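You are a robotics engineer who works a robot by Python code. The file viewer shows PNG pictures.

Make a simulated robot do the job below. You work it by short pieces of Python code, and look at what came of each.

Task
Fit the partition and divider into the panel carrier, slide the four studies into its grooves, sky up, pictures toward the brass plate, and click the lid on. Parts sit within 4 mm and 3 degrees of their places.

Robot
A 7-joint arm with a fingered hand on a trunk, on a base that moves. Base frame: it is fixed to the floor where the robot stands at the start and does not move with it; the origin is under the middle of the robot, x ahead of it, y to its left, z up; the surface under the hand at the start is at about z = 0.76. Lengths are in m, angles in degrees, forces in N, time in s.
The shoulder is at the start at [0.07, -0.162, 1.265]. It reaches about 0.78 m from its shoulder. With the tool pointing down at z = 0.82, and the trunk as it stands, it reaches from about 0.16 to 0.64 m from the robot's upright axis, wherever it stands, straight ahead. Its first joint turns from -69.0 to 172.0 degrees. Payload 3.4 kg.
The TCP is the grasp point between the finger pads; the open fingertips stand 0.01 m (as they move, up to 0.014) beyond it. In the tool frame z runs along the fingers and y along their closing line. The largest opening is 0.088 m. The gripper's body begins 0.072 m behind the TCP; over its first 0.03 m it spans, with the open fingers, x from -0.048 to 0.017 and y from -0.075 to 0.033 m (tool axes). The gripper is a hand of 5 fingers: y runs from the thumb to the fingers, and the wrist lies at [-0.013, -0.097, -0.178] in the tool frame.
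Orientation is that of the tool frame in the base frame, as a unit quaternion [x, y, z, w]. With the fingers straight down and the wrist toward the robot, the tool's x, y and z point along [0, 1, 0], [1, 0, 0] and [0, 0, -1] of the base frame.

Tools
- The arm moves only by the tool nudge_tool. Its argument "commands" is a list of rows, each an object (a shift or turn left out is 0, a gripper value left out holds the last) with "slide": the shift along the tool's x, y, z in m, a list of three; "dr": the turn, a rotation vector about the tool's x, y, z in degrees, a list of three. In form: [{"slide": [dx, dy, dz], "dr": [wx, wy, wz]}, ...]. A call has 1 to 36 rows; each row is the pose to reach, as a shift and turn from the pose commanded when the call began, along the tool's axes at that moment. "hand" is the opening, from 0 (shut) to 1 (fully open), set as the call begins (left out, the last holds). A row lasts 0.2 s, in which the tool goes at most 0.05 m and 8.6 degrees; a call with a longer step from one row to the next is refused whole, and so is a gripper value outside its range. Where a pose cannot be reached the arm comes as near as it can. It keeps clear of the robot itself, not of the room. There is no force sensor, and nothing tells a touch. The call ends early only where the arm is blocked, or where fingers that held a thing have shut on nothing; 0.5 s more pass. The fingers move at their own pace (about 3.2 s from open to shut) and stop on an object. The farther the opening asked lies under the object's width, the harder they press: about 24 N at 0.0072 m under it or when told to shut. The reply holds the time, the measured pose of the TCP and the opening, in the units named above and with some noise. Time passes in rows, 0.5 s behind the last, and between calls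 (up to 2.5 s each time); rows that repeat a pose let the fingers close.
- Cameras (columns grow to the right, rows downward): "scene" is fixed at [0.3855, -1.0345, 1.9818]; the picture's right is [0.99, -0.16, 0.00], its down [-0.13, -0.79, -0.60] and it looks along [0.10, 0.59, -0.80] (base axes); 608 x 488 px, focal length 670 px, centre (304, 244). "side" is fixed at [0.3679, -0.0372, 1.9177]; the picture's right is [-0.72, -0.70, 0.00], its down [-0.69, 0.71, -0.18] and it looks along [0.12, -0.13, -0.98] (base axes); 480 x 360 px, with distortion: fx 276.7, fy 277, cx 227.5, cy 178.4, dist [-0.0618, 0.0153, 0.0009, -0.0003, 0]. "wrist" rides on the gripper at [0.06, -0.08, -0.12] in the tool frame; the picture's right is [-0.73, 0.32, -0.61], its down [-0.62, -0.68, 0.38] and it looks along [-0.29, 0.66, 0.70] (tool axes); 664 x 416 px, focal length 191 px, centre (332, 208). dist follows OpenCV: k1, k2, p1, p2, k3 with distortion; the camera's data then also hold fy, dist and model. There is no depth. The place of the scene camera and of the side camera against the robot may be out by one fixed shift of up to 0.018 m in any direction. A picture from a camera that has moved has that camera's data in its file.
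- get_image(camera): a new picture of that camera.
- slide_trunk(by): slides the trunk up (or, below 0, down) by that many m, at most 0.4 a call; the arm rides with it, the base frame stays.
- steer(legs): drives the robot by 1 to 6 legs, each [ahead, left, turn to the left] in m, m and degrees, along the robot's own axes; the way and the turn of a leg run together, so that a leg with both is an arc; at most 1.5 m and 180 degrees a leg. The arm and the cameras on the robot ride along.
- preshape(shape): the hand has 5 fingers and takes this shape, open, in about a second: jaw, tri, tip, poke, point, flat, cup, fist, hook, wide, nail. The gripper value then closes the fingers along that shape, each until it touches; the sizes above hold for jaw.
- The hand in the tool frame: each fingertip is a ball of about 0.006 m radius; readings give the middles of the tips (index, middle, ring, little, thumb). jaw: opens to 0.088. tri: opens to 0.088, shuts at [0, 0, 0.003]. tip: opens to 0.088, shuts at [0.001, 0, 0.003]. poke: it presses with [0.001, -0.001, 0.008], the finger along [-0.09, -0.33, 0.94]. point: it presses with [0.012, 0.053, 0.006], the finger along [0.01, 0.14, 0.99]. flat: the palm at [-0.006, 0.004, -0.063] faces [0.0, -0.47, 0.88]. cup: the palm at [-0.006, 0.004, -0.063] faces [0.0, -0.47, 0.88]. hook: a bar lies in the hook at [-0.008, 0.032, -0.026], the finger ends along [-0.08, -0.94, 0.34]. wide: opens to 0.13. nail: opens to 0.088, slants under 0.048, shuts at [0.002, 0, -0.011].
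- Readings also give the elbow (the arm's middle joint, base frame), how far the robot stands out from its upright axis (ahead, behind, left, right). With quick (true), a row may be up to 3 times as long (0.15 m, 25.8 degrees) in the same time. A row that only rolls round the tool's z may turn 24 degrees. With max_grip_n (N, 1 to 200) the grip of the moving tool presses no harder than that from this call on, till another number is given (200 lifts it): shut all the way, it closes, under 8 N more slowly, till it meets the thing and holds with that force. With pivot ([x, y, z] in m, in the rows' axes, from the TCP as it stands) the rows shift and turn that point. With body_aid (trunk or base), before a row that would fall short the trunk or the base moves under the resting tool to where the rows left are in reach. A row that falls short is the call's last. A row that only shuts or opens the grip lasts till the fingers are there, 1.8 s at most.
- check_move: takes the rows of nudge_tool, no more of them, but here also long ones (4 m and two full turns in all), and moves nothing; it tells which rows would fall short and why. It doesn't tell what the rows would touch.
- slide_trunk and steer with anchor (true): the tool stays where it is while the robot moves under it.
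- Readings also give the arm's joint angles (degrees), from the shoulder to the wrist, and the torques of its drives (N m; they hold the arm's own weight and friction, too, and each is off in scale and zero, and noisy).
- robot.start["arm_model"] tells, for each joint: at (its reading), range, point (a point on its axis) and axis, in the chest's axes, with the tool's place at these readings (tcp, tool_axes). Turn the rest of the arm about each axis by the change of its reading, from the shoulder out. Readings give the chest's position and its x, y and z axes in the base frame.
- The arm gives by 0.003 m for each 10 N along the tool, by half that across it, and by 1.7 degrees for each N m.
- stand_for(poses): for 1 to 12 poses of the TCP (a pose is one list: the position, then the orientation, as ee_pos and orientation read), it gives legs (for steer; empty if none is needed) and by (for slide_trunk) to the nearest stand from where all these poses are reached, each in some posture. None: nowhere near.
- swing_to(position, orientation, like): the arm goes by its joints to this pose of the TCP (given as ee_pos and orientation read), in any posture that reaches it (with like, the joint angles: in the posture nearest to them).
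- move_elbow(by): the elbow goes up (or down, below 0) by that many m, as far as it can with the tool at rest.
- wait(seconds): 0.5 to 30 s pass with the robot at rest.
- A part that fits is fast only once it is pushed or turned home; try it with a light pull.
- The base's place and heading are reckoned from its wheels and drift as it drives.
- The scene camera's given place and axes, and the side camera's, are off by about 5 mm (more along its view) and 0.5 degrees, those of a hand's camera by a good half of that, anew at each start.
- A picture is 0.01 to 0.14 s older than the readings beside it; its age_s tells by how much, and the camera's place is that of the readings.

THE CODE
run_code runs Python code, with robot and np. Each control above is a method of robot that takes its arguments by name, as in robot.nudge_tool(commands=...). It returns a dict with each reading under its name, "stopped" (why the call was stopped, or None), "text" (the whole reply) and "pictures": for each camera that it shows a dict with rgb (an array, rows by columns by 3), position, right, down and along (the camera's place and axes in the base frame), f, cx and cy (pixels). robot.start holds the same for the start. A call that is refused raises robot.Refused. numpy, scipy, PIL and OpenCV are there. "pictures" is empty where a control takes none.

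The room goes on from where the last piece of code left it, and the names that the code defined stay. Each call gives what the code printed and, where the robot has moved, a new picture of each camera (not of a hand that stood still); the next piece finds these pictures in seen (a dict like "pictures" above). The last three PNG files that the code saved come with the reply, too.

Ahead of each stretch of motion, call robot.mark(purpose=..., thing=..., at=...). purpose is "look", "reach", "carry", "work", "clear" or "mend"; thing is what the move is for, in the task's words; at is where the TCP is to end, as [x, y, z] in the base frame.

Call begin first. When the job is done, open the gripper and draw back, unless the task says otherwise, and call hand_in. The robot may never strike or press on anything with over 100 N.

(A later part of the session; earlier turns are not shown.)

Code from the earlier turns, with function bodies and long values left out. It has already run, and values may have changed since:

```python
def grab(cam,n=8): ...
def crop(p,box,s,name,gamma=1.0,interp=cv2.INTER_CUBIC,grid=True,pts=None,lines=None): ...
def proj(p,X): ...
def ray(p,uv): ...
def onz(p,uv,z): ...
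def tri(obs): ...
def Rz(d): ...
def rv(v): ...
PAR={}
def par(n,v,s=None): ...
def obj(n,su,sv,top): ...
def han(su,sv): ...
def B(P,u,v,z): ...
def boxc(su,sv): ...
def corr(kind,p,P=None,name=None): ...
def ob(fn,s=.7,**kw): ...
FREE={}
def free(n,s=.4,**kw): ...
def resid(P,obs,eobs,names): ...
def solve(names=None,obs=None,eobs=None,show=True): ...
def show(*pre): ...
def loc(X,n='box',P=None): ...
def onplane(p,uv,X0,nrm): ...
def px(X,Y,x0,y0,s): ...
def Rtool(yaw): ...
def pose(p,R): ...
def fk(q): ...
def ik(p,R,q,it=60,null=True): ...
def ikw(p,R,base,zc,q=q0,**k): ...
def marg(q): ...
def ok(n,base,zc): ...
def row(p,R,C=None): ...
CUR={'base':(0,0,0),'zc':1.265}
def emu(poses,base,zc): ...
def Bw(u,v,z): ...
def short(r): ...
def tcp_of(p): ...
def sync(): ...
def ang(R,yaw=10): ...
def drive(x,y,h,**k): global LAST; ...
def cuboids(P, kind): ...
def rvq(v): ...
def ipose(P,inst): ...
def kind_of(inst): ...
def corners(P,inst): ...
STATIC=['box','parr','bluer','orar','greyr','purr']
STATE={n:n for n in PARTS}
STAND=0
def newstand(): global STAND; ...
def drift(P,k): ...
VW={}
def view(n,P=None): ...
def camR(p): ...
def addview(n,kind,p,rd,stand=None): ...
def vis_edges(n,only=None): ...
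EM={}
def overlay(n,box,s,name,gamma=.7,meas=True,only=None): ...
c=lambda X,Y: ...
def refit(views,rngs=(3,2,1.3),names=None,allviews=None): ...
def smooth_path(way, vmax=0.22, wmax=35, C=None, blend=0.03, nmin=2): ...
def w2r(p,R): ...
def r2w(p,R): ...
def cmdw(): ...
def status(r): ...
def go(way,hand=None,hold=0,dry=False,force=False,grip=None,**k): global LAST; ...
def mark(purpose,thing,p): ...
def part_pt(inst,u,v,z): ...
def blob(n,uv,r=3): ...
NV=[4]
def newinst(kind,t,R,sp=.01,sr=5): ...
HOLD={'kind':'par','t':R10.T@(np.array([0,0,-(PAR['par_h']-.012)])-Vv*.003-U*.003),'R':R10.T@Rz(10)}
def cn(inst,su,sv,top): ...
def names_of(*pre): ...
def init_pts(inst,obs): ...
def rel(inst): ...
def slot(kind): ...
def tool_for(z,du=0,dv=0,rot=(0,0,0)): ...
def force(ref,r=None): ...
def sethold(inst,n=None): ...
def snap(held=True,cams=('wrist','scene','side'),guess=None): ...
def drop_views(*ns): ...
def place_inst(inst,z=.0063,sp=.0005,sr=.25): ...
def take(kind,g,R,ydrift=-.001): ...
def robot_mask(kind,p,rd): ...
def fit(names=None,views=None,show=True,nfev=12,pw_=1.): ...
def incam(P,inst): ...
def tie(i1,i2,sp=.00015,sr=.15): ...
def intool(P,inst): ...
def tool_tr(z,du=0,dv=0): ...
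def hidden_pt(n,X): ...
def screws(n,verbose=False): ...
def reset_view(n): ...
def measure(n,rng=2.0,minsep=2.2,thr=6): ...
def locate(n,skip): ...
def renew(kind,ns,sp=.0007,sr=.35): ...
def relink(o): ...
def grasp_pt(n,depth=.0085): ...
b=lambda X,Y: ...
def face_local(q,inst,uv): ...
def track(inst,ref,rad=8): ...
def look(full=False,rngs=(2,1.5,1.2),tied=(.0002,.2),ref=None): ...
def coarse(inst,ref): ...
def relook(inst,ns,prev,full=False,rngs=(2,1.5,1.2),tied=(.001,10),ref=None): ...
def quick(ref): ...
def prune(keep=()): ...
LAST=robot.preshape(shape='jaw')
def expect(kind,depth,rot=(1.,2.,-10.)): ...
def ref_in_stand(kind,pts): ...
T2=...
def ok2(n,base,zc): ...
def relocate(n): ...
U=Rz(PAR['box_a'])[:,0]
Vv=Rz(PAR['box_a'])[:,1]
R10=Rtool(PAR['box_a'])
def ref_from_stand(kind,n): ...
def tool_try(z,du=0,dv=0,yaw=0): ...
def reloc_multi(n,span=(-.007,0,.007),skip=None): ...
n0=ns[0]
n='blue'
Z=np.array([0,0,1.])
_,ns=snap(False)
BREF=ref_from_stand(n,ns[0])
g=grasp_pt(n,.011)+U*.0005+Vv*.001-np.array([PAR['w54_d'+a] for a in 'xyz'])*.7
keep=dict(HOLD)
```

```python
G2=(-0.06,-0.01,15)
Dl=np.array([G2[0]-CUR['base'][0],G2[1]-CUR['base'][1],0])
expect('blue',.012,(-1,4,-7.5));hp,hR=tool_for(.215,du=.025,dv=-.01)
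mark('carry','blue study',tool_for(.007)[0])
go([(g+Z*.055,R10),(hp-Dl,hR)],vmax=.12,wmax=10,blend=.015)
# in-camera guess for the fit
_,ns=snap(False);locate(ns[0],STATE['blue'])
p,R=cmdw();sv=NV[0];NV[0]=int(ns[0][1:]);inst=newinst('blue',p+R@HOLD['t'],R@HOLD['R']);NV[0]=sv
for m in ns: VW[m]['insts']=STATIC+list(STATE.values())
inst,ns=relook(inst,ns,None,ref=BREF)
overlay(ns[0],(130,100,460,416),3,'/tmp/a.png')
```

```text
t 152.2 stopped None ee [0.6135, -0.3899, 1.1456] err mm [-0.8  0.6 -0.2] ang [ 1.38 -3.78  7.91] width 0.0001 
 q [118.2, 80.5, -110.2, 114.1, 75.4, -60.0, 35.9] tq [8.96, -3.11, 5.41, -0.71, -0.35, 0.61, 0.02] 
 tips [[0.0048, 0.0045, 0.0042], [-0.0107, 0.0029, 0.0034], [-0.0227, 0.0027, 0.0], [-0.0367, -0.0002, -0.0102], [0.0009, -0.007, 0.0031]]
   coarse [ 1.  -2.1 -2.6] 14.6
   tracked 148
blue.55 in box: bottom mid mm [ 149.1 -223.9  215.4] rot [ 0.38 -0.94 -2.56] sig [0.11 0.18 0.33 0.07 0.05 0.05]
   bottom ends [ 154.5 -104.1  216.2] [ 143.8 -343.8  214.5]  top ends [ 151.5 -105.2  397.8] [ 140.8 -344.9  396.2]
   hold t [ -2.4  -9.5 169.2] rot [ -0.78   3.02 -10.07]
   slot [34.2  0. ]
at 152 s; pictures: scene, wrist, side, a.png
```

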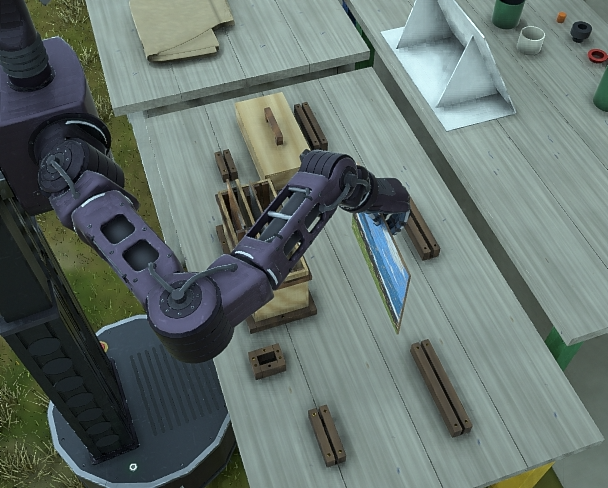

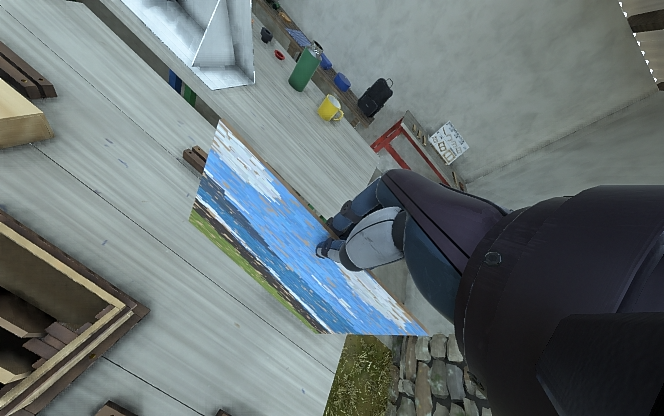

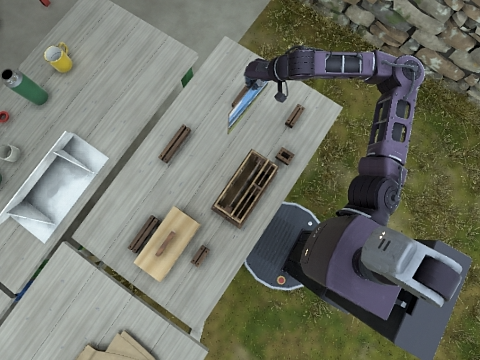

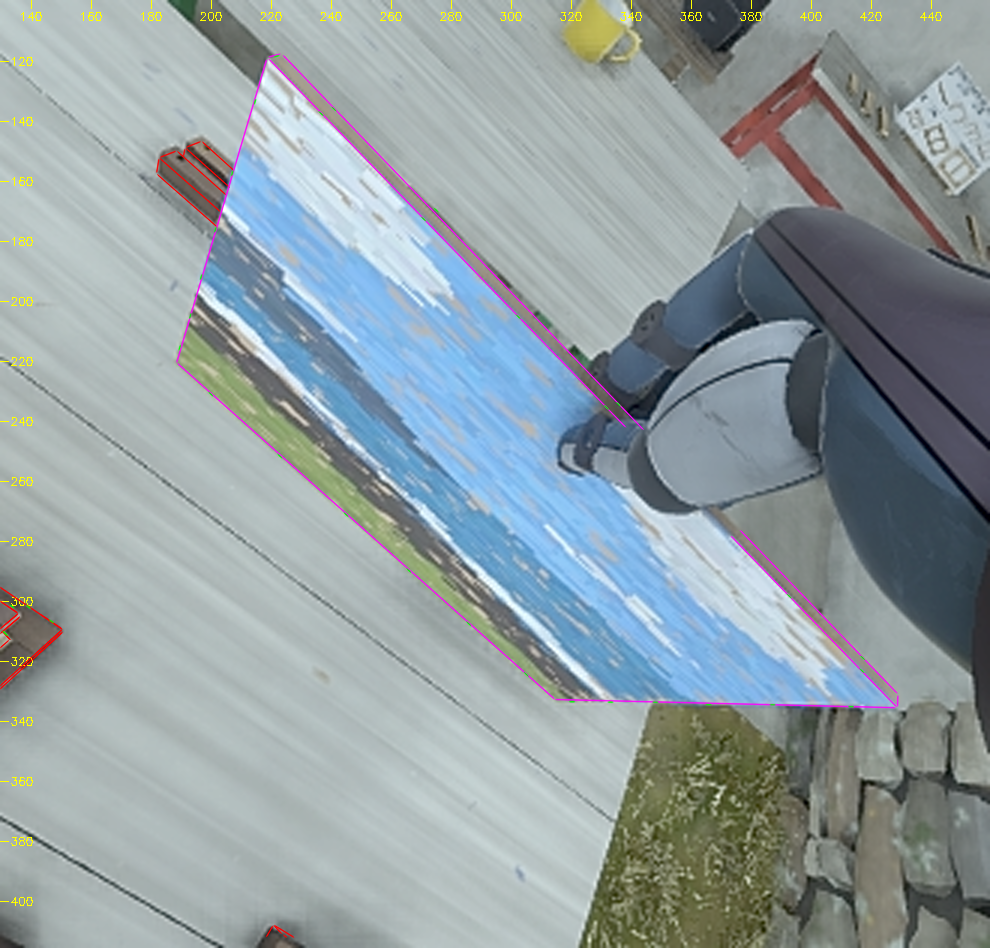

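```python
BREF2=inst
drive(*G2)
newstand();prev=STATE['blue']
inst,ns=snap();n0=ns[0]
q=view(n0)
for nm,fn in FREE.items():
    X=fn(PAR);uv=proj(q,X)[0]
    if 0<uv[0]<664 and 0<uv[1]<416 and (X-q['position'])@q['along']>0: print(nm,np.round(X,4),np.round(uv,1))
overlay(n0,(0,40,440,416),3,'/tmp/a.png',meas=False)
```

```text
t: 154.3
ee_pos: [0.4931, -0.1938, 1.1458]
orientation: [0.587, 0.809, 0.032, 0.016]
width: 0.0001
shape: jaw
fingertips: [[0.0048, 0.0045, 0.0042], [-0.0107, 0.0029, 0.0034], [-0.0227, 0.0027, 0.0], [-0.0367, -0.0002, -0.0102], [-0.0008, -0.0064, 0.0034]]
joint angles: [118.1, 80.4, -110.2, 114.4, 74.8, -60.1, 36.2]
joint torques: [9.22, -2.75, 5.22, -1.19, -0.27, 0.68, -0.01]
elbow: [0.2045, -0.4172, 1.2916]
trunk travel left (down, up): [-0.749, 0.191]
robot x, y, heading: [-0.061, -0.01, 15.3]
stands out: [0.521, 0.261, 0.261, 0.529]
chest position: [-0.0598, -0.0129, 1.2624]
chest axes: [[0.9639, 0.2664, -0.0002], [-0.2664, 0.9639, 0.0014], [0.0006, -0.0013, 1.0]] 
cmd [ 0.494  -0.1956  1.146 ] [ 0.9287 -4.0046  8.0139] 0.0011052632029803222
s1 [ 0.349  -0.1272  0.7799] [100.  336.7]
s2 [ 0.3804 -0.304   0.7795] [199.6 396.9]
d4 [ 0.4308 -0.4192  0.7899] [268.1 410.2]
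b1 [ 0.7055 -0.4558  0.791 ] [344.  304.1]
p1 [ 0.7575 -0.0684  0.7956] [274.1 193.9]
p2 [ 0.7855 -0.2206  0.7913] [309.9 228.5]
s3 [ 0.4523 -0.338   0.7825] [248.2 365.9]
at 154 s; pictures: scene, wrist, side, a.png
```

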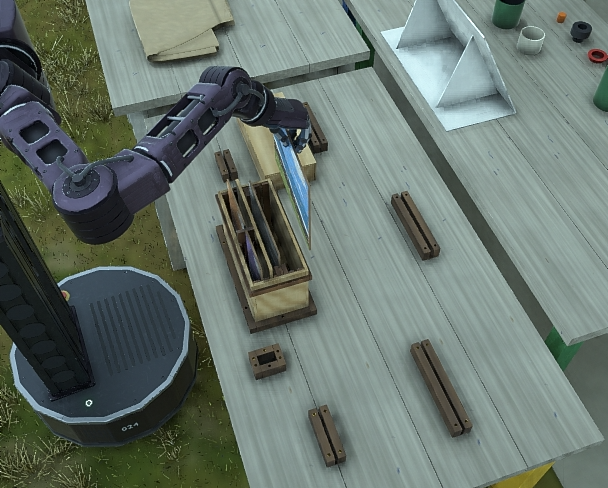

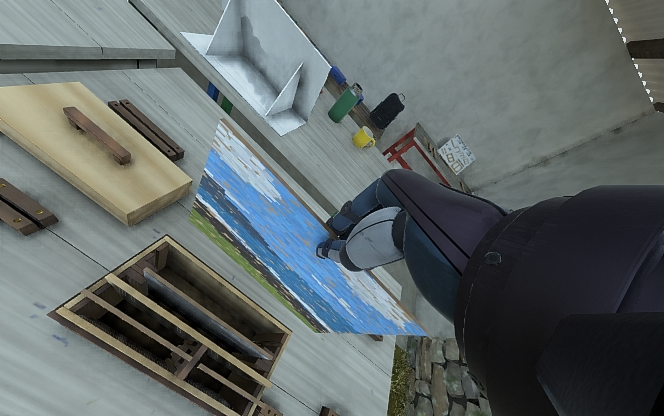

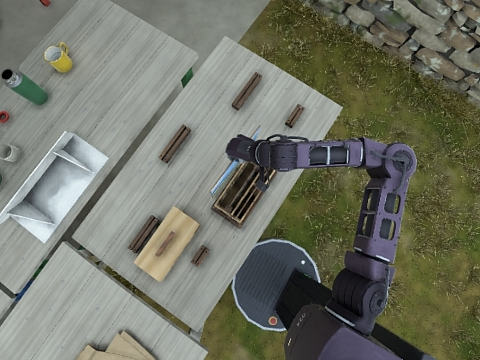

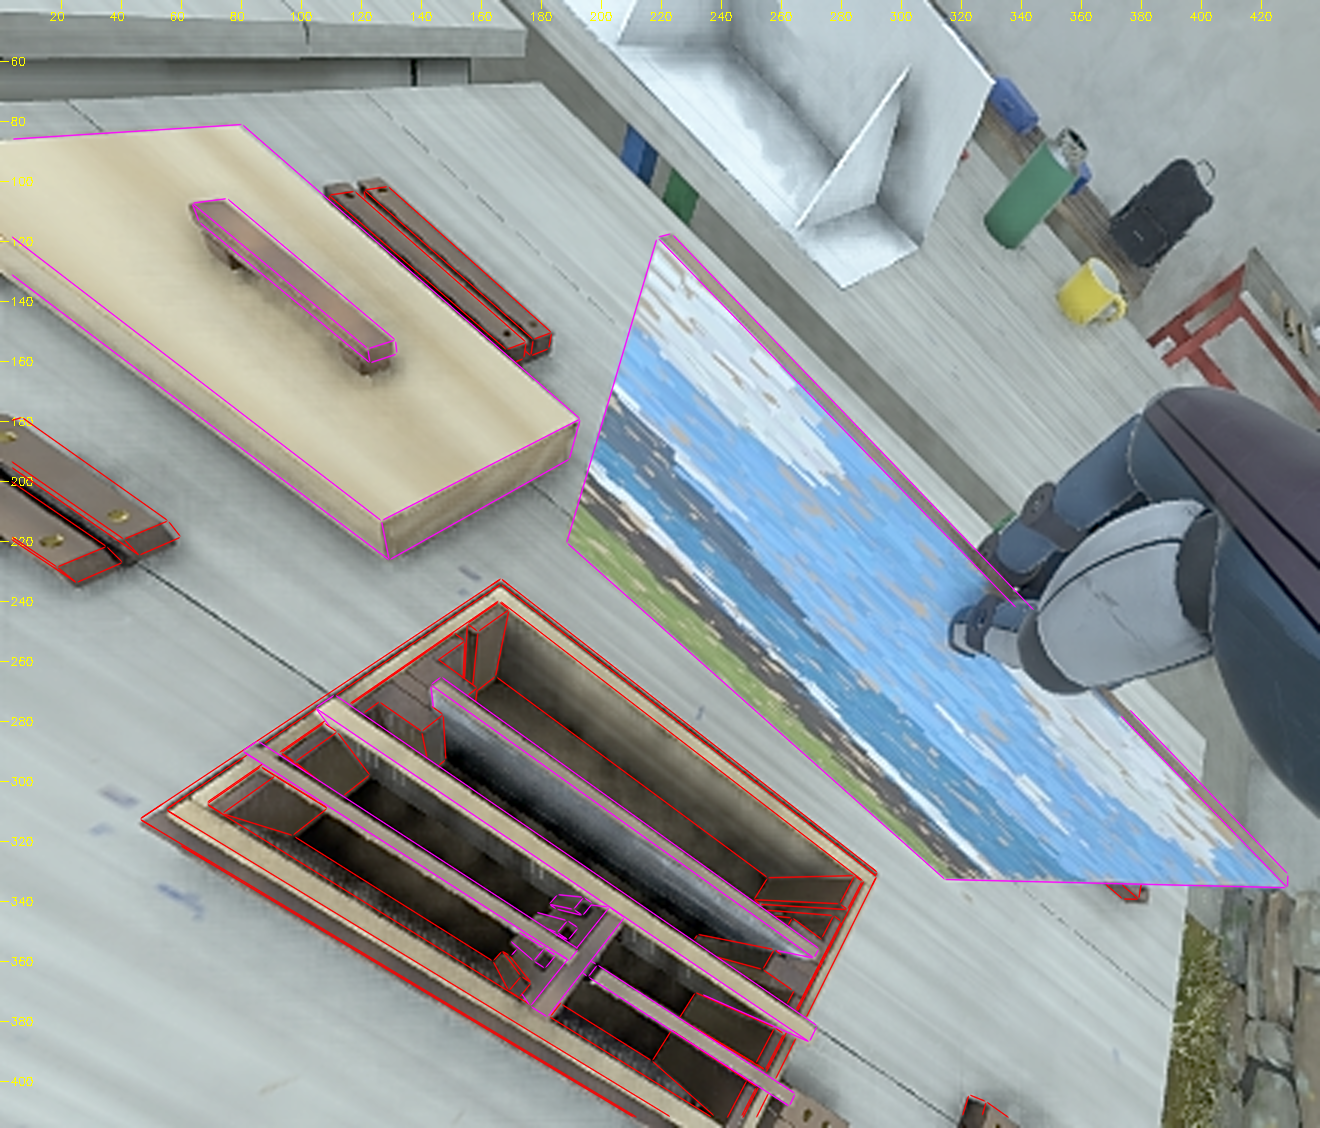

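```python
for rg in (2.5,2,1.3):
    measure(n0,rg);EM[n0]=[r for r in EM[n0] if r[0]!=inst];fit(names_of(n0,f'st{STAND}'),[n0])
show(f'st{STAND}',n0)
inst,ns=relook(inst,ns,prev,ref=BREF2)
overlay(n0,(100,200,340,416),5,'/tmp/a.png')
go([tool_for(.185),tool_for(.153),tool_for(.006)],dry=True,vmax=.1)
```

```text
it 1 n 528 med 0.2 out 0.011
it 1 n 540 med 0.2 out 0.007
it 0 n 538 med 0.19 out 0.009
st5_x=0.0014(0.0008) st5_y=-0.0011(0.0012) st5_a=-0.7631(0.1175)
w56_dx=0.0000(0.0007) w56_ex=-0.0217(0.0745) w56_dy=0.0000(0.0007) w56_ey=-0.0487(0.0591) w56_dz=-0.0006(0.0002) w56_ez=0.0347(0.0791)
   coarse [ 0.3 -0.2  0. ] 0.9
   tracked 215
   in tool [-1.  -0.6  1.7] slip mm [-0.16  0.1   0.12] deg [ 0.31 -0.16  0.02]
blue.56 in box: bottom mid mm [ 66.3  -8.9 214.6] rot [ 0.4  -1.18 -2.65] sig [0.08 0.12 0.2  0.05 0.04 0.03]
   bottom ends [ 71.8 110.9 215.5] [  60.7 -128.8  213.7]  top ends [ 68.  109.8 397.1] [  56.9 -130.   395.3]
   hold t [ -0.5  -8.4 170.2] rot [-0.67  2.78 -9.97]
   slot [34.2  0. ]
NOT MOVED 14 every row is in reach
at 154 s; pictures: scene, wrist, side, a.png
```

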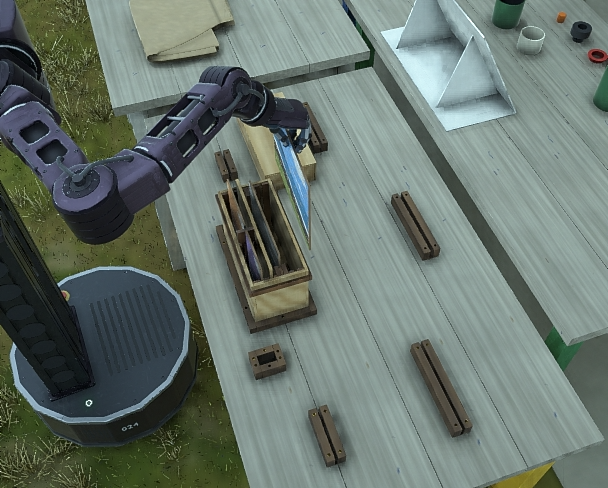

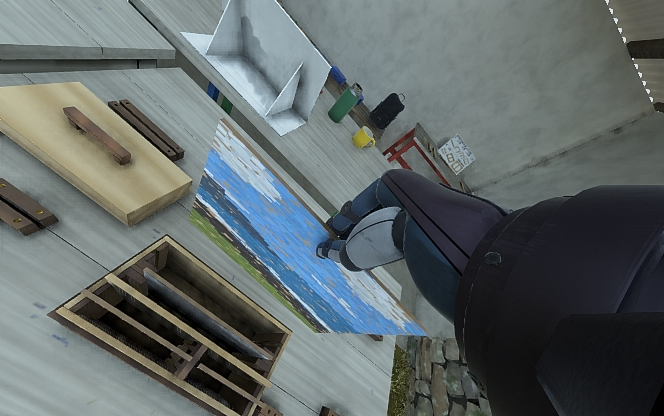

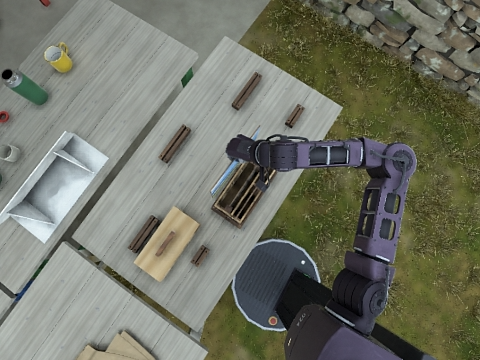

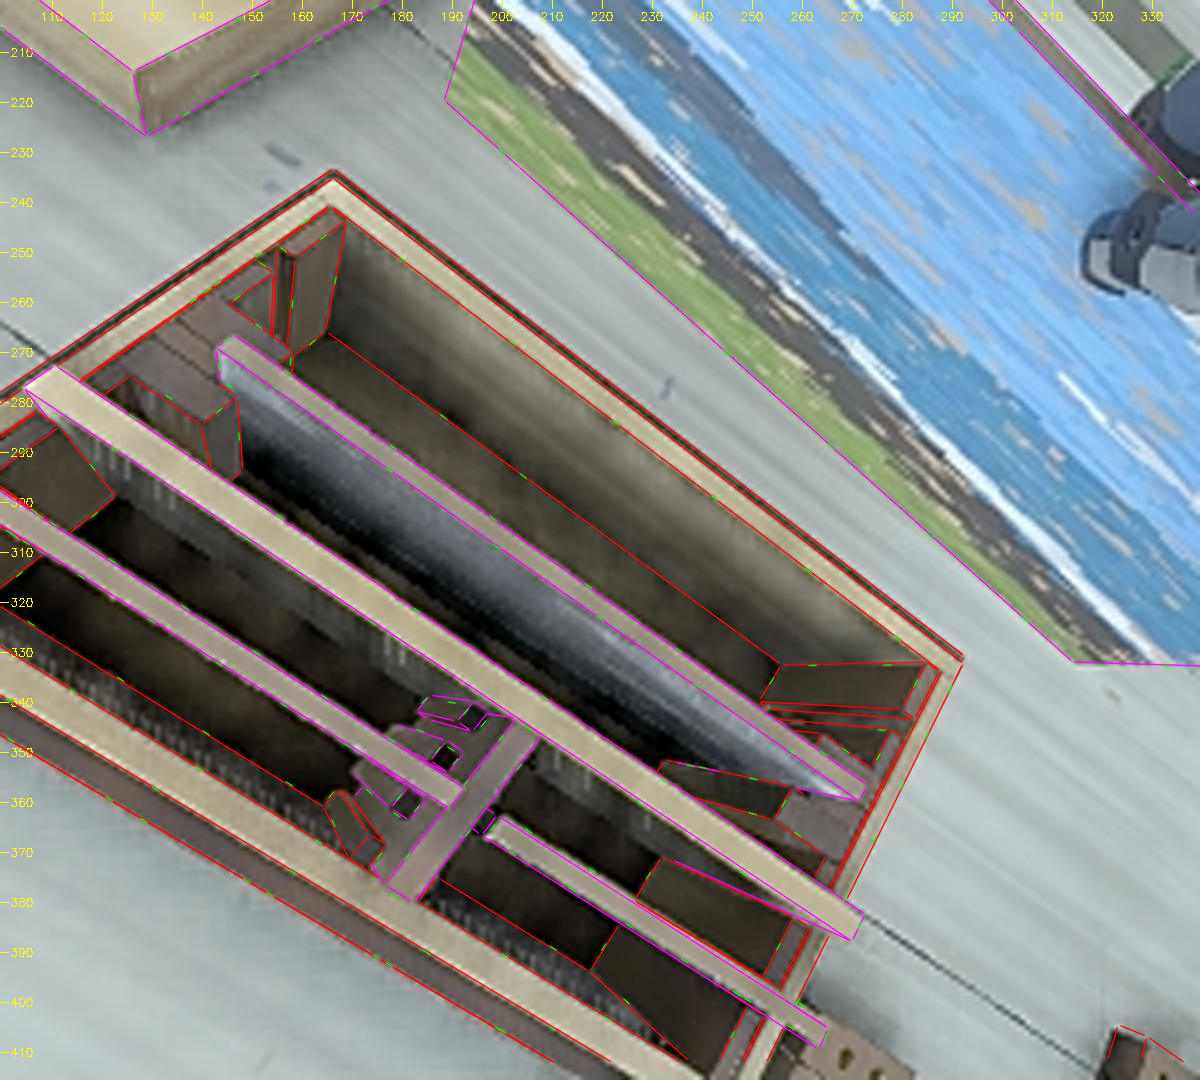

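```python
BREF2=inst
go([tool_for(.18,du=.002),tool_for(.154)],vmax=.06,wmax=8,blend=.008)
inst,ns=look(tied=(.001,10),ref=BREF2)
overlay(ns[0],(130,170,250,290),7,'/tmp/a.png')
overlay(ns[0],(270,290,370,390),8,'/tmp/b.png')
overlay(ns[1],(205,140,325,320),5,'/tmp/c.png')
```

```text
t 156.3 stopped None ee [0.4635, -0.1916, 1.0843] err mm [-0.7 -0.6 -1.1] ang [ 1.08 -2.54 10.87] width 0.0001 
 q [111.0, 84.5, -113.2, 121.3, 67.0, -53.9, 39.6] tq [7.78, -3.0, 5.11, -0.08, -0.43, 0.67, 0.03] 
 tips [[0.005, 0.0047, 0.0035], [-0.0107, 0.0029, 0.0034], [-0.0227, 0.0027, 0.0], [-0.0358, -0.0013, -0.0099], [0.0003, -0.0068, 0.0024]]
   coarse [-0.1 -1.2  1. ] 9.9
   tracked 199
   in tool [-1.1 -0.9  1.7] slip mm [-0.08 -0.37  0.01] deg [-0.16 -1.24  0.84]
blue.57 in box: bottom mid mm [ 37.   -0.4 153.9] rot [ 0.08 -1.14  1.02] sig [0.09 0.12 0.18 0.06 0.05 0.03]
   bottom ends [ 34.8 119.6 154. ] [  39.1 -120.3  153.7]  top ends [ 31.2 119.3 335.6] [  35.5 -120.6  335.3]
   hold t [ -1.4  -5.7 170.5] rot [-0.66  1.64 -8.94]
   slot [34.2  0. ]
at 156 s; pictures: scene, wrist, side, a.png, b.png, c.png
```

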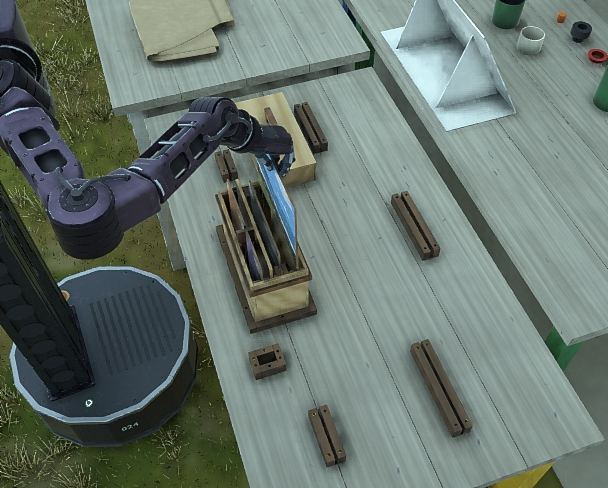

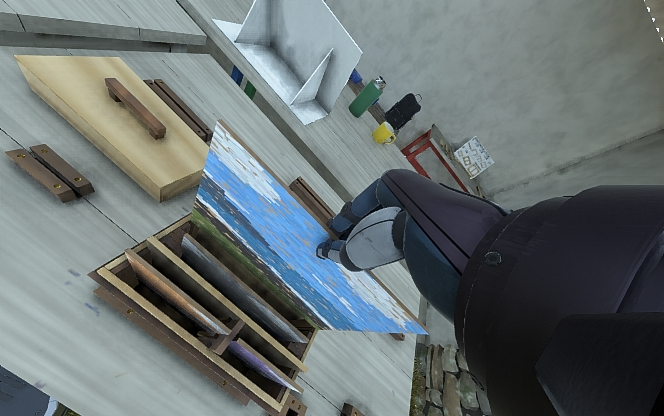

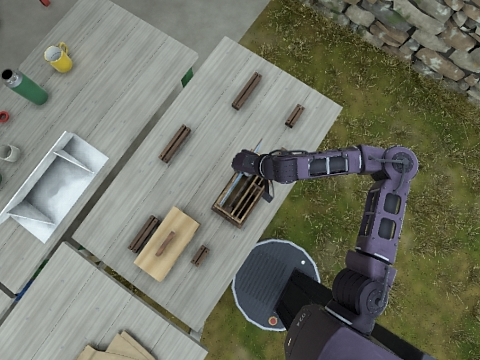

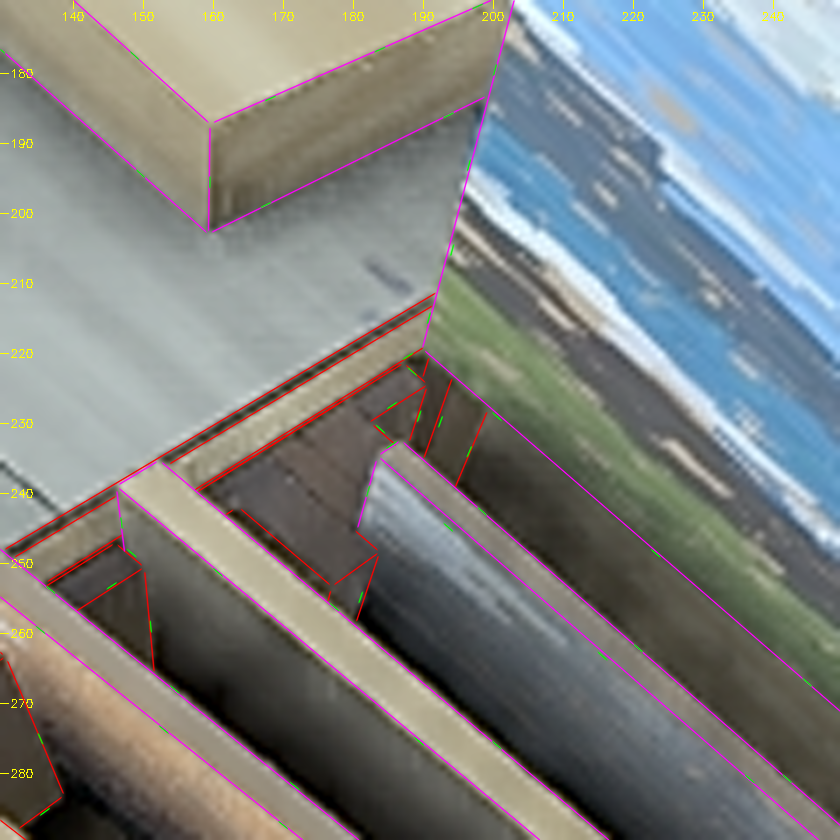

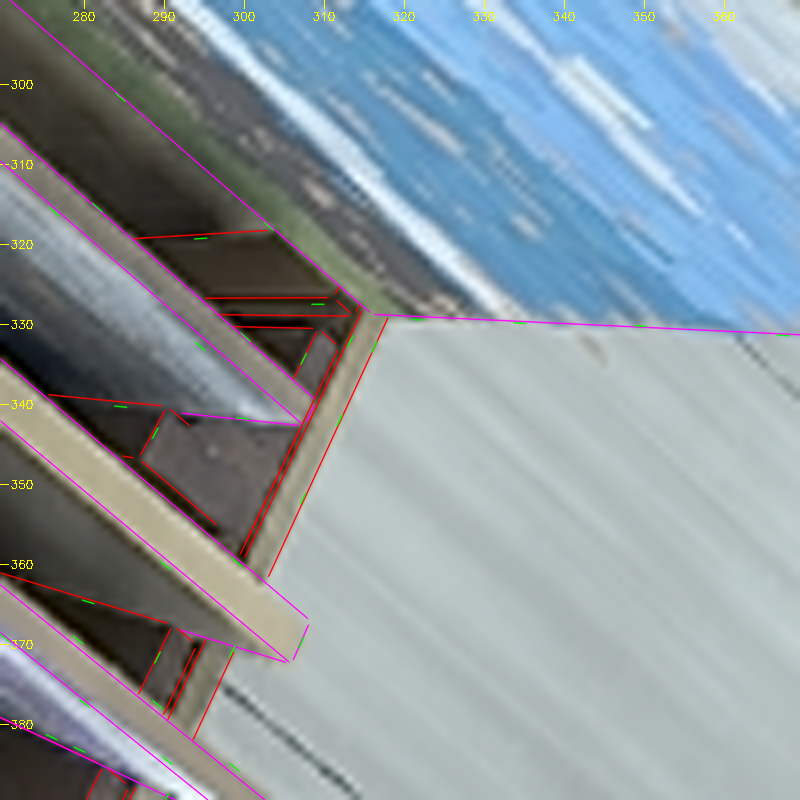

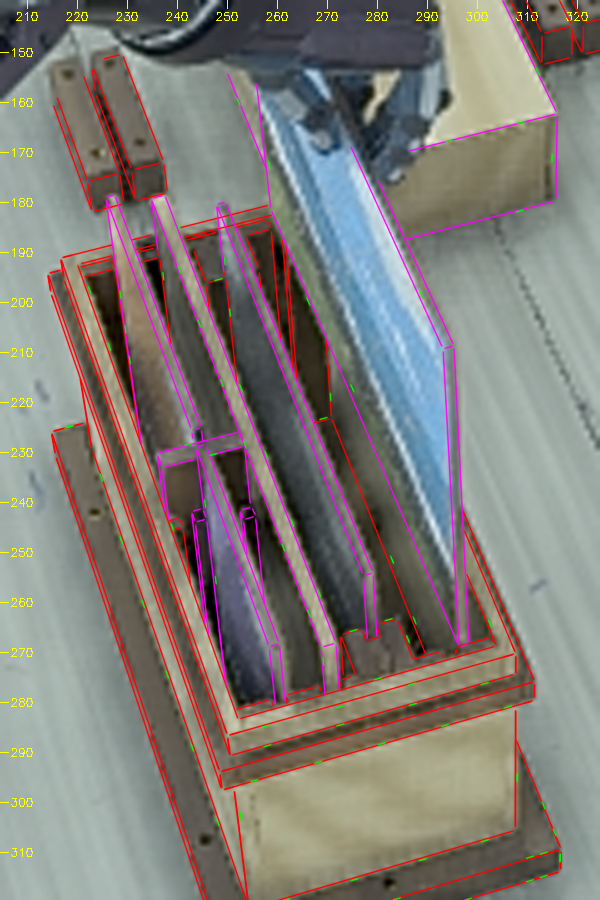

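```python
BREF2=inst
go([tool_for(.1515)],vmax=.02,wmax=4)
inst,ns=quick(BREF2);R0=LAST
```

```text
t 157.1 stopped None ee [0.4637, -0.191, 1.0832] err mm [-1.  -0.7  0.1] ang [ 0.9  -1.79  9.79] width 0.0001 
 q [110.7, 83.7, -113.1, 121.1, 66.6, -54.7, 41.2] tq [7.93, -2.74, 5.09, 0.0, -0.45, 0.54, 0.05] 
 tips [[0.005, 0.0047, 0.0035], [-0.0107, 0.0029, 0.0034], [-0.0227, 0.0027, 0.0], [-0.0358, -0.0013, -0.0099], [0.0003, -0.0068, 0.0024]]
blue.58 t 157.1 in hand [-1.   1.5 -9. ] [-1.1 -0.9  1.8] ends [ 35.9 120.  151.8] [  36.  -119.9  152. ] w 0.0001 [  5.    4.7   3.5 -10.7   2.9   3.4   0.3  -6.8   2.4]
at 157 s; pictures: scene, wrist, side
```

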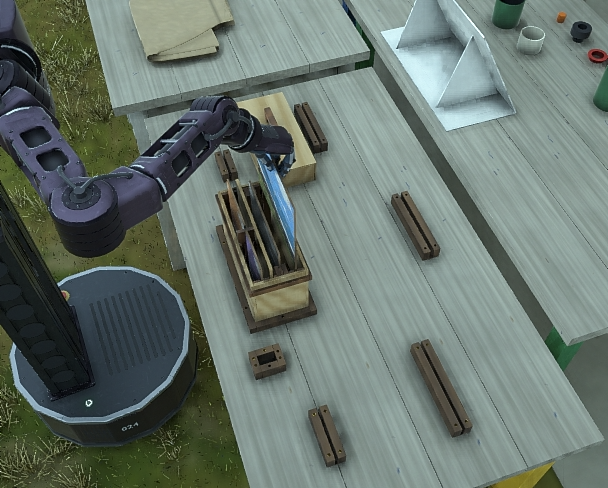

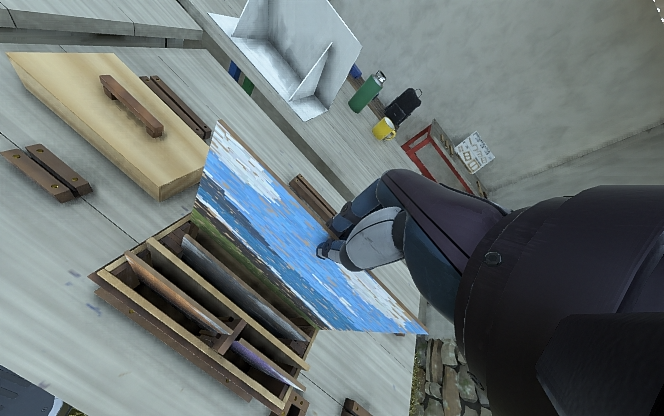

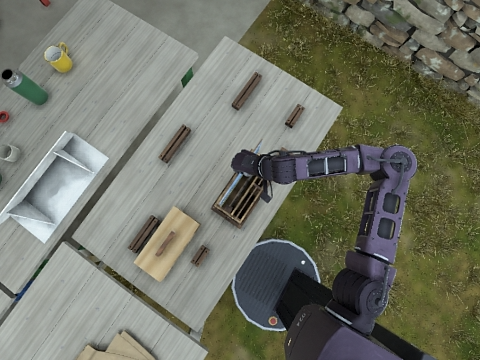

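```python
go([tool_tr(.1497)],vmax=.02,wmax=4)
inst,ns=quick(BREF2);R0=LAST
```

```text
t 158.0 stopped None ee [0.4624, -0.1897, 1.0791] err mm [-0.6  0.9 -1.8] ang [ 0.9  -1.79  9.79] width 0.0001 
 q [110.4, 84.0, -113.3, 121.6, 65.9, -54.4, 41.5] tq [7.78, -2.07, 5.08, -0.29, -0.42, 0.63, 0.01] 
 tips [[0.005, 0.0047, 0.0035], [-0.0107, 0.0029, 0.0034], [-0.0227, 0.0027, 0.0], [-0.0358, -0.0013, -0.0099], [0.0003, -0.0068, 0.0024]]
blue.59 t 158.0 in hand [-1.1  1.5 -9. ] [-1.2 -0.8  1.9] ends [ 34.  119.9 148.6] [  34.2 -120.1  149.2] w 0.0001 [  5.    4.7   3.5 -10.7   2.9   3.4   0.3  -6.8   2.4]
at 158 s; pictures: scene, wrist, side
```

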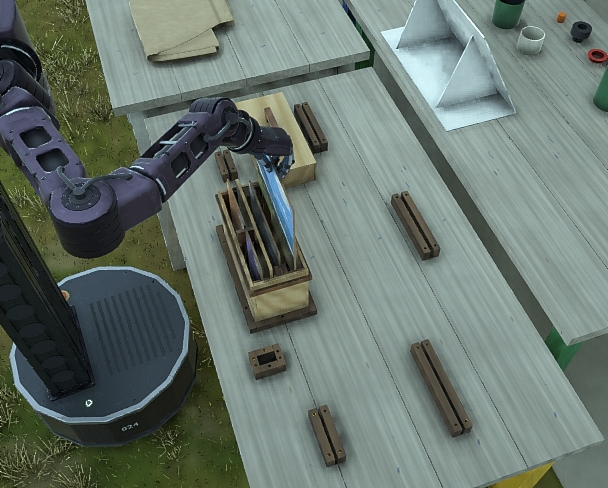

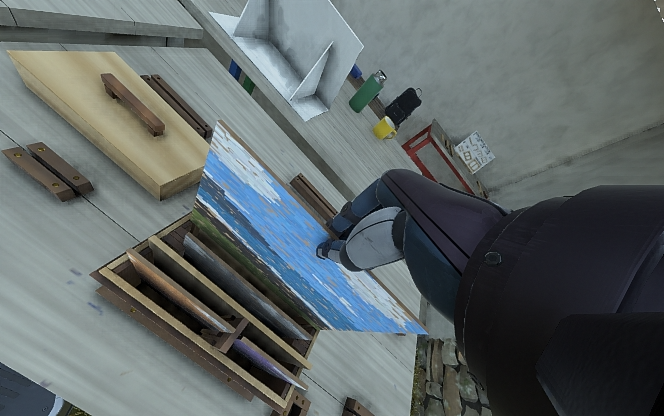

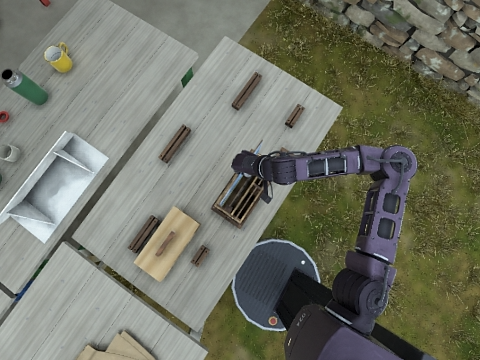

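```python
p,R=cmdw()
go([(p-Z*.0075,R)],vmax=.015)
force(R0)
inst,ns=quick(BREF2);rel(inst)
```

```text
t 159.1 stopped None ee [0.4619, -0.1908, 1.0742] err mm [-1.1 -0.2  0.8] ang [ 0.9  -1.79  9.95] width 0.0001 
 q [109.4, 84.0, -113.7, 121.6, 64.7, -53.4, 42.1] tq [7.8, -1.98, 5.14, -0.2, -0.43, 0.59, 0.05] 
 tips [[0.005, 0.0047, 0.0035], [-0.0107, 0.0029, 0.0034], [-0.0227, 0.0027, 0.0], [-0.0358, -0.0013, -0.0099], [0.0003, -0.0068, 0.0024]]
   force on hand (chest axes) [ 0.6  0.1 -0.4]
blue.60 t 159.1 in hand [-1.   1.4 -9.1] [-1.1 -0.9  1.8] ends [ 34.2 120.  142. ] [  34.2 -119.9  142.2] w 0.0001 [  5.    4.7   3.5 -10.7   2.9   3.4   0.3  -6.8   2.4]
blue.60 in box: bottom mid mm [ 34.2   0.1 142.1] rot [-0.04 -0.58 -0.  ] sig [0.09 0.12 0.18 0.05 0.05 0.03]
   bottom ends [ 34.2 120.  142. ] [  34.2 -119.9  142.2]  top ends [ 32.4 120.2 323.6] [  32.4 -119.8  323.8]
at 159 s; pictures: scene, wrist, side
```

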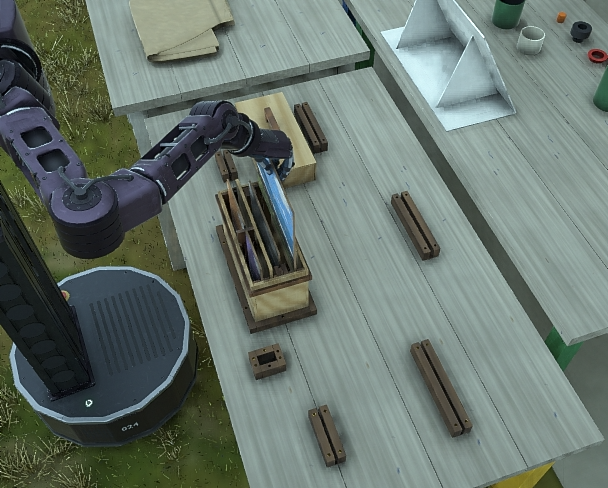

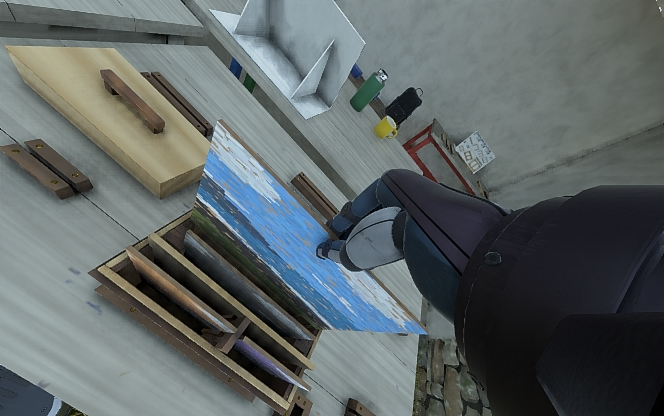

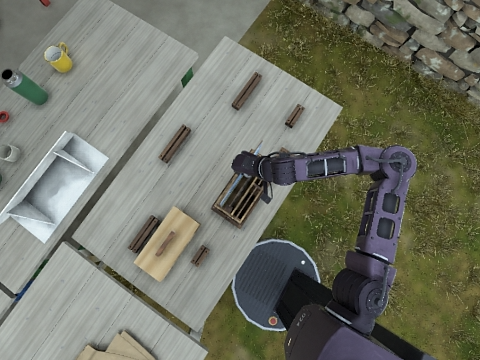

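```python
go([tool_for(.125),tool_for(.0085)],vmax=.06,wmax=5,blend=0)
inst,ns=look(tied=(.001,.5));R0=LAST
overlay(ns[0],(150,100,450,360),4,'/tmp/a.png')
overlay(ns[1],(205,170,325,320),6,'/tmp/c.png')
```

```text
t 162.2 stopped None ee [0.4638, -0.1915, 0.9404] err mm [-1.  -1.   0.6] ang [ 0.87 -1.22  9.79] width 0.0001 
 q [90.5, 76.2, -122.3, 112.7, 37.8, -34.4, 63.2] tq [8.9, 0.03, 4.8, 0.04, -0.38, 0.38, 0.04] 
 tips [[0.005, 0.0047, 0.0035], [-0.0107, 0.0029, 0.0034], [-0.0227, 0.0027, 0.0], [-0.0358, -0.0013, -0.0099], [0.0003, -0.0068, 0.0024]]
   in tool [-1.5 -0.9  2.1] slip mm [-0.41 -0.01  0.34] deg [-0.03 -0.07  0.19]
blue.61 in box: bottom mid mm [34.3 -1.5  7.9] rot [-0.22  0.13  0.16] sig [1.09 0.39 0.3  0.27 0.37 0.22]
   bottom ends [ 34.  118.5   7.5] [  34.6 -121.5    8.4]  top ends [ 34.4 119.2 189.1] [  35.1 -120.8  190. ]
   hold t [ -3.   -4.1 170.9] rot [-0.96  1.21 -8.79]
   slot [34.2  0. ]
at 162 s; pictures: scene, wrist, side, a.png, c.png
```

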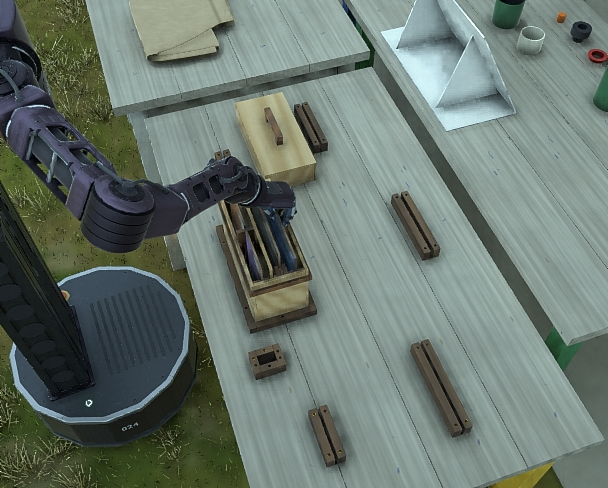

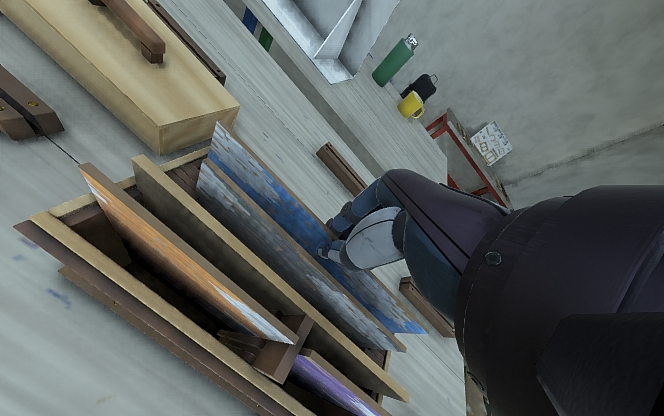

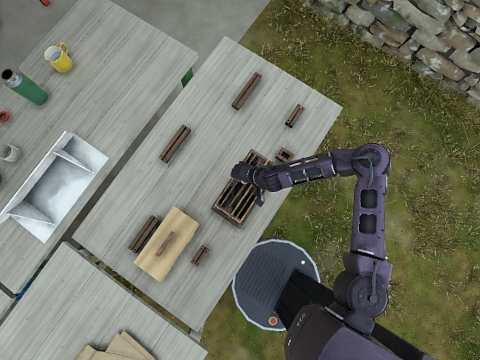

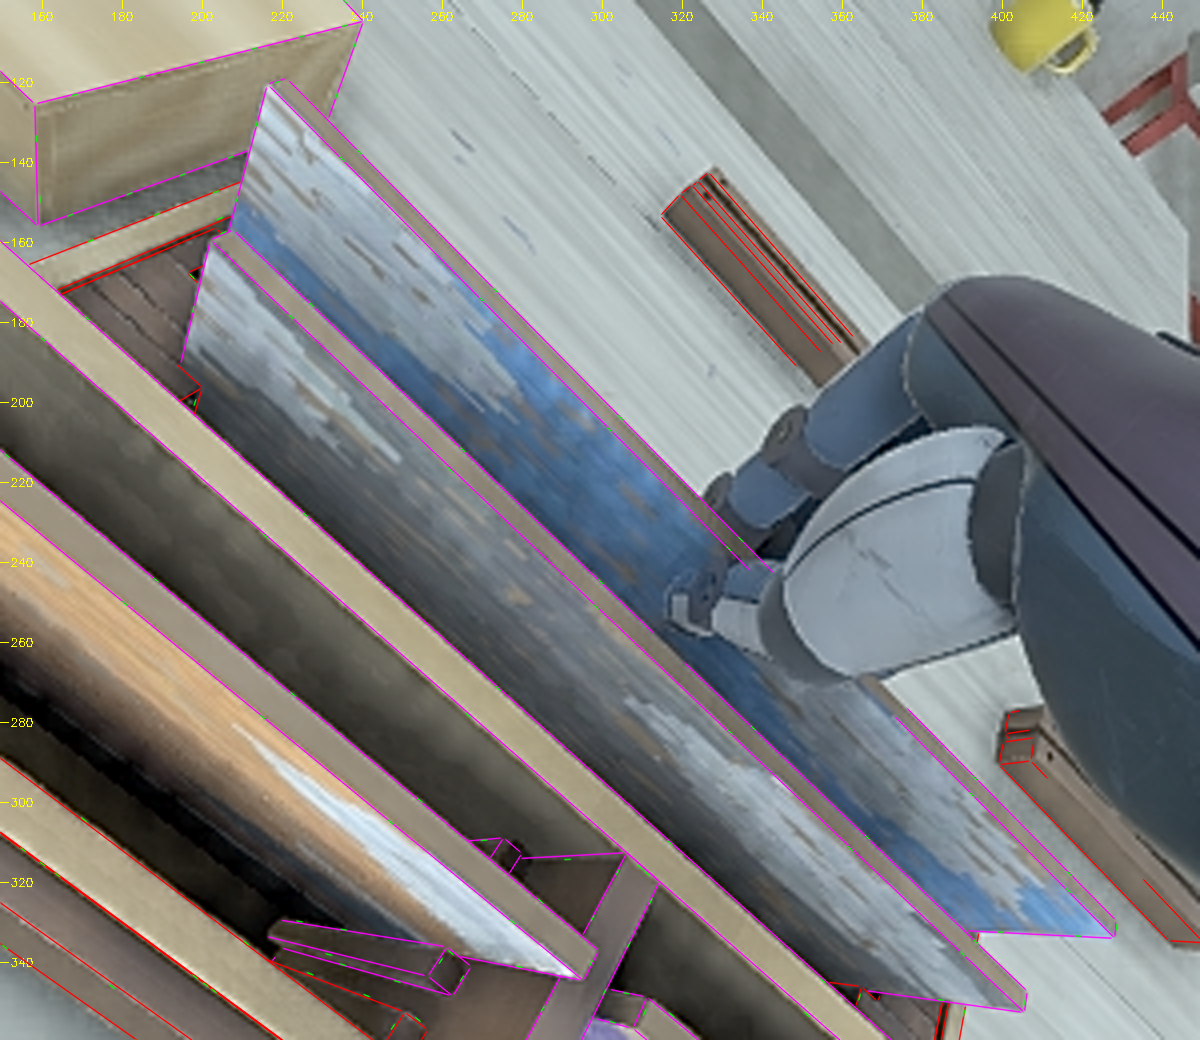

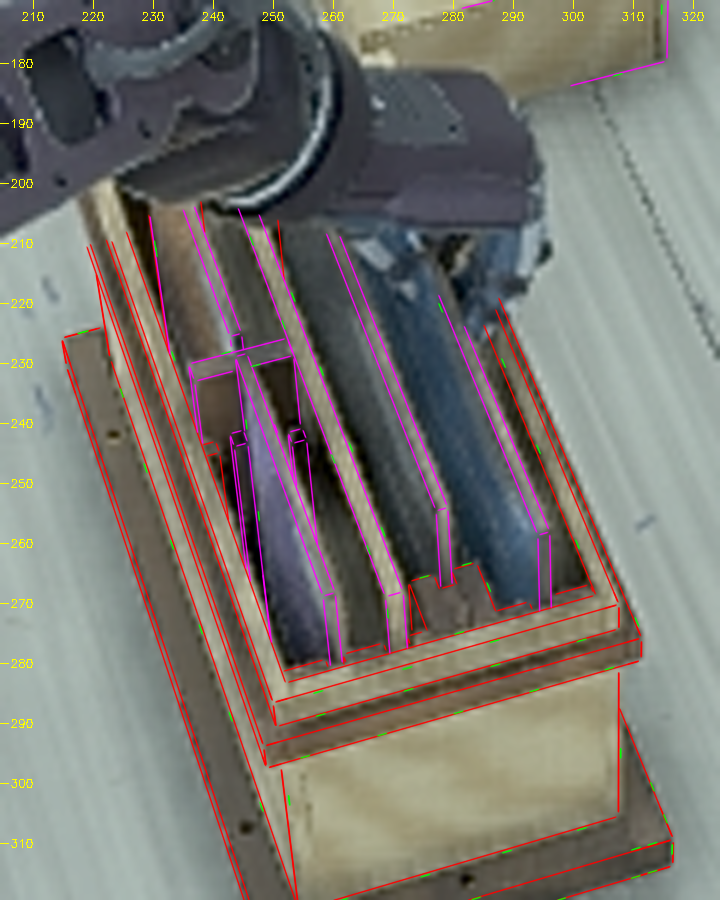

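```python
p,R=cmdw()
p1=p-Z*.0018+Vv*.0007
go([(p1,R)],vmax=.02)
up=p1+U*.0025+Z*.055
mark('clear','blue study',up)
go([(p1+U*.0025,R)],hand=.145,vmax=.006,hold=1)
HOLD.clear()
go([(up,R)],vmax=.12)
place_inst(newinst('blue',*ipose(PAR,inst)),.0055,.001,.25);prune(['x.53'])
_,ns=snap(False);locate(ns[0],None)
refit(ns,(1.5,1.2,1.0),names_of(STATE['blue'],ns[0]),ns);rel(STATE['blue'])
overlay(ns[0],(50,130,420,416),3,'/tmp/a.png')
```

```text
t 162.9 stopped None ee [0.4634, -0.1903, 0.9383] err mm [-1.2 -0.5  0.3] ang [ 0.87 -1.22  9.79] width 0.0001 
 q [90.1, 76.0, -122.2, 112.5, 37.3, -34.2, 63.7] tq [9.84, 0.37, 5.07, 0.4, -0.27, 0.2, 0.02] 
 tips [[0.005, 0.0047, 0.0035], [-0.0107, 0.0029, 0.0034], [-0.0227, 0.0027, 0.0], [-0.0358, -0.0013, -0.0099], [0.0003, -0.0068, 0.0024]]
t 164.9 stopped None ee [0.4662, -0.1906, 0.9373] err mm [-0.9 -1.3 -0.7] ang [ 0.87 -1.22  9.79] width 0.0132 
 q [90.0, 75.5, -122.1, 112.0, 37.7, -34.1, 63.6] tq [8.57, 0.24, 4.34, 0.31, -0.3, 0.23, 0.02] 
 tips [[0.0057, 0.0131, 0.0028], [-0.0087, 0.0116, 0.0031], [-0.0233, 0.0128, -0.0001], [-0.0368, 0.015, -0.0097], [-0.0004, -0.0131, 0.0018]]
t 166.3 stopped None ee [0.467, -0.1894, 0.9941] err mm [-0.1 -0.1  1.1] ang [ 0.71 -1.2   9.79] width 0.0131 
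 q [98.3, 79.7, -119.2, 117.0, 50.7, -41.6, 52.1] tq [9.05, -0.85, 4.63, 0.13, -0.22, 0.24, -0.01] 
 tips [[0.0057, 0.0131, 0.0028], [-0.0087, 0.0116, 0.0031], [-0.0233, 0.0128, -0.0001], [-0.0368, 0.015, -0.0097], [-0.0004, -0.0131, 0.0018]]
it 1 n 354 med 0.5 out 0.031
it 1 n 353 med 0.5 out 0.031
it 1 n 353 med 0.5 out 0.031
blue.62 in box: bottom mid mm [34.8 -0.2  4.3] rot [ 0.01  0.03 -0.03] sig [0.56 0.32 0.45 0.09 0.2  0.08]
   bottom ends [ 34.8 119.8   4.3] [  34.7 -120.2    4.3]  top ends [ 34.9 119.8 186. ] [  34.8 -120.2  185.9]
at 166 s; pictures: scene, wrist, side, a.png
```

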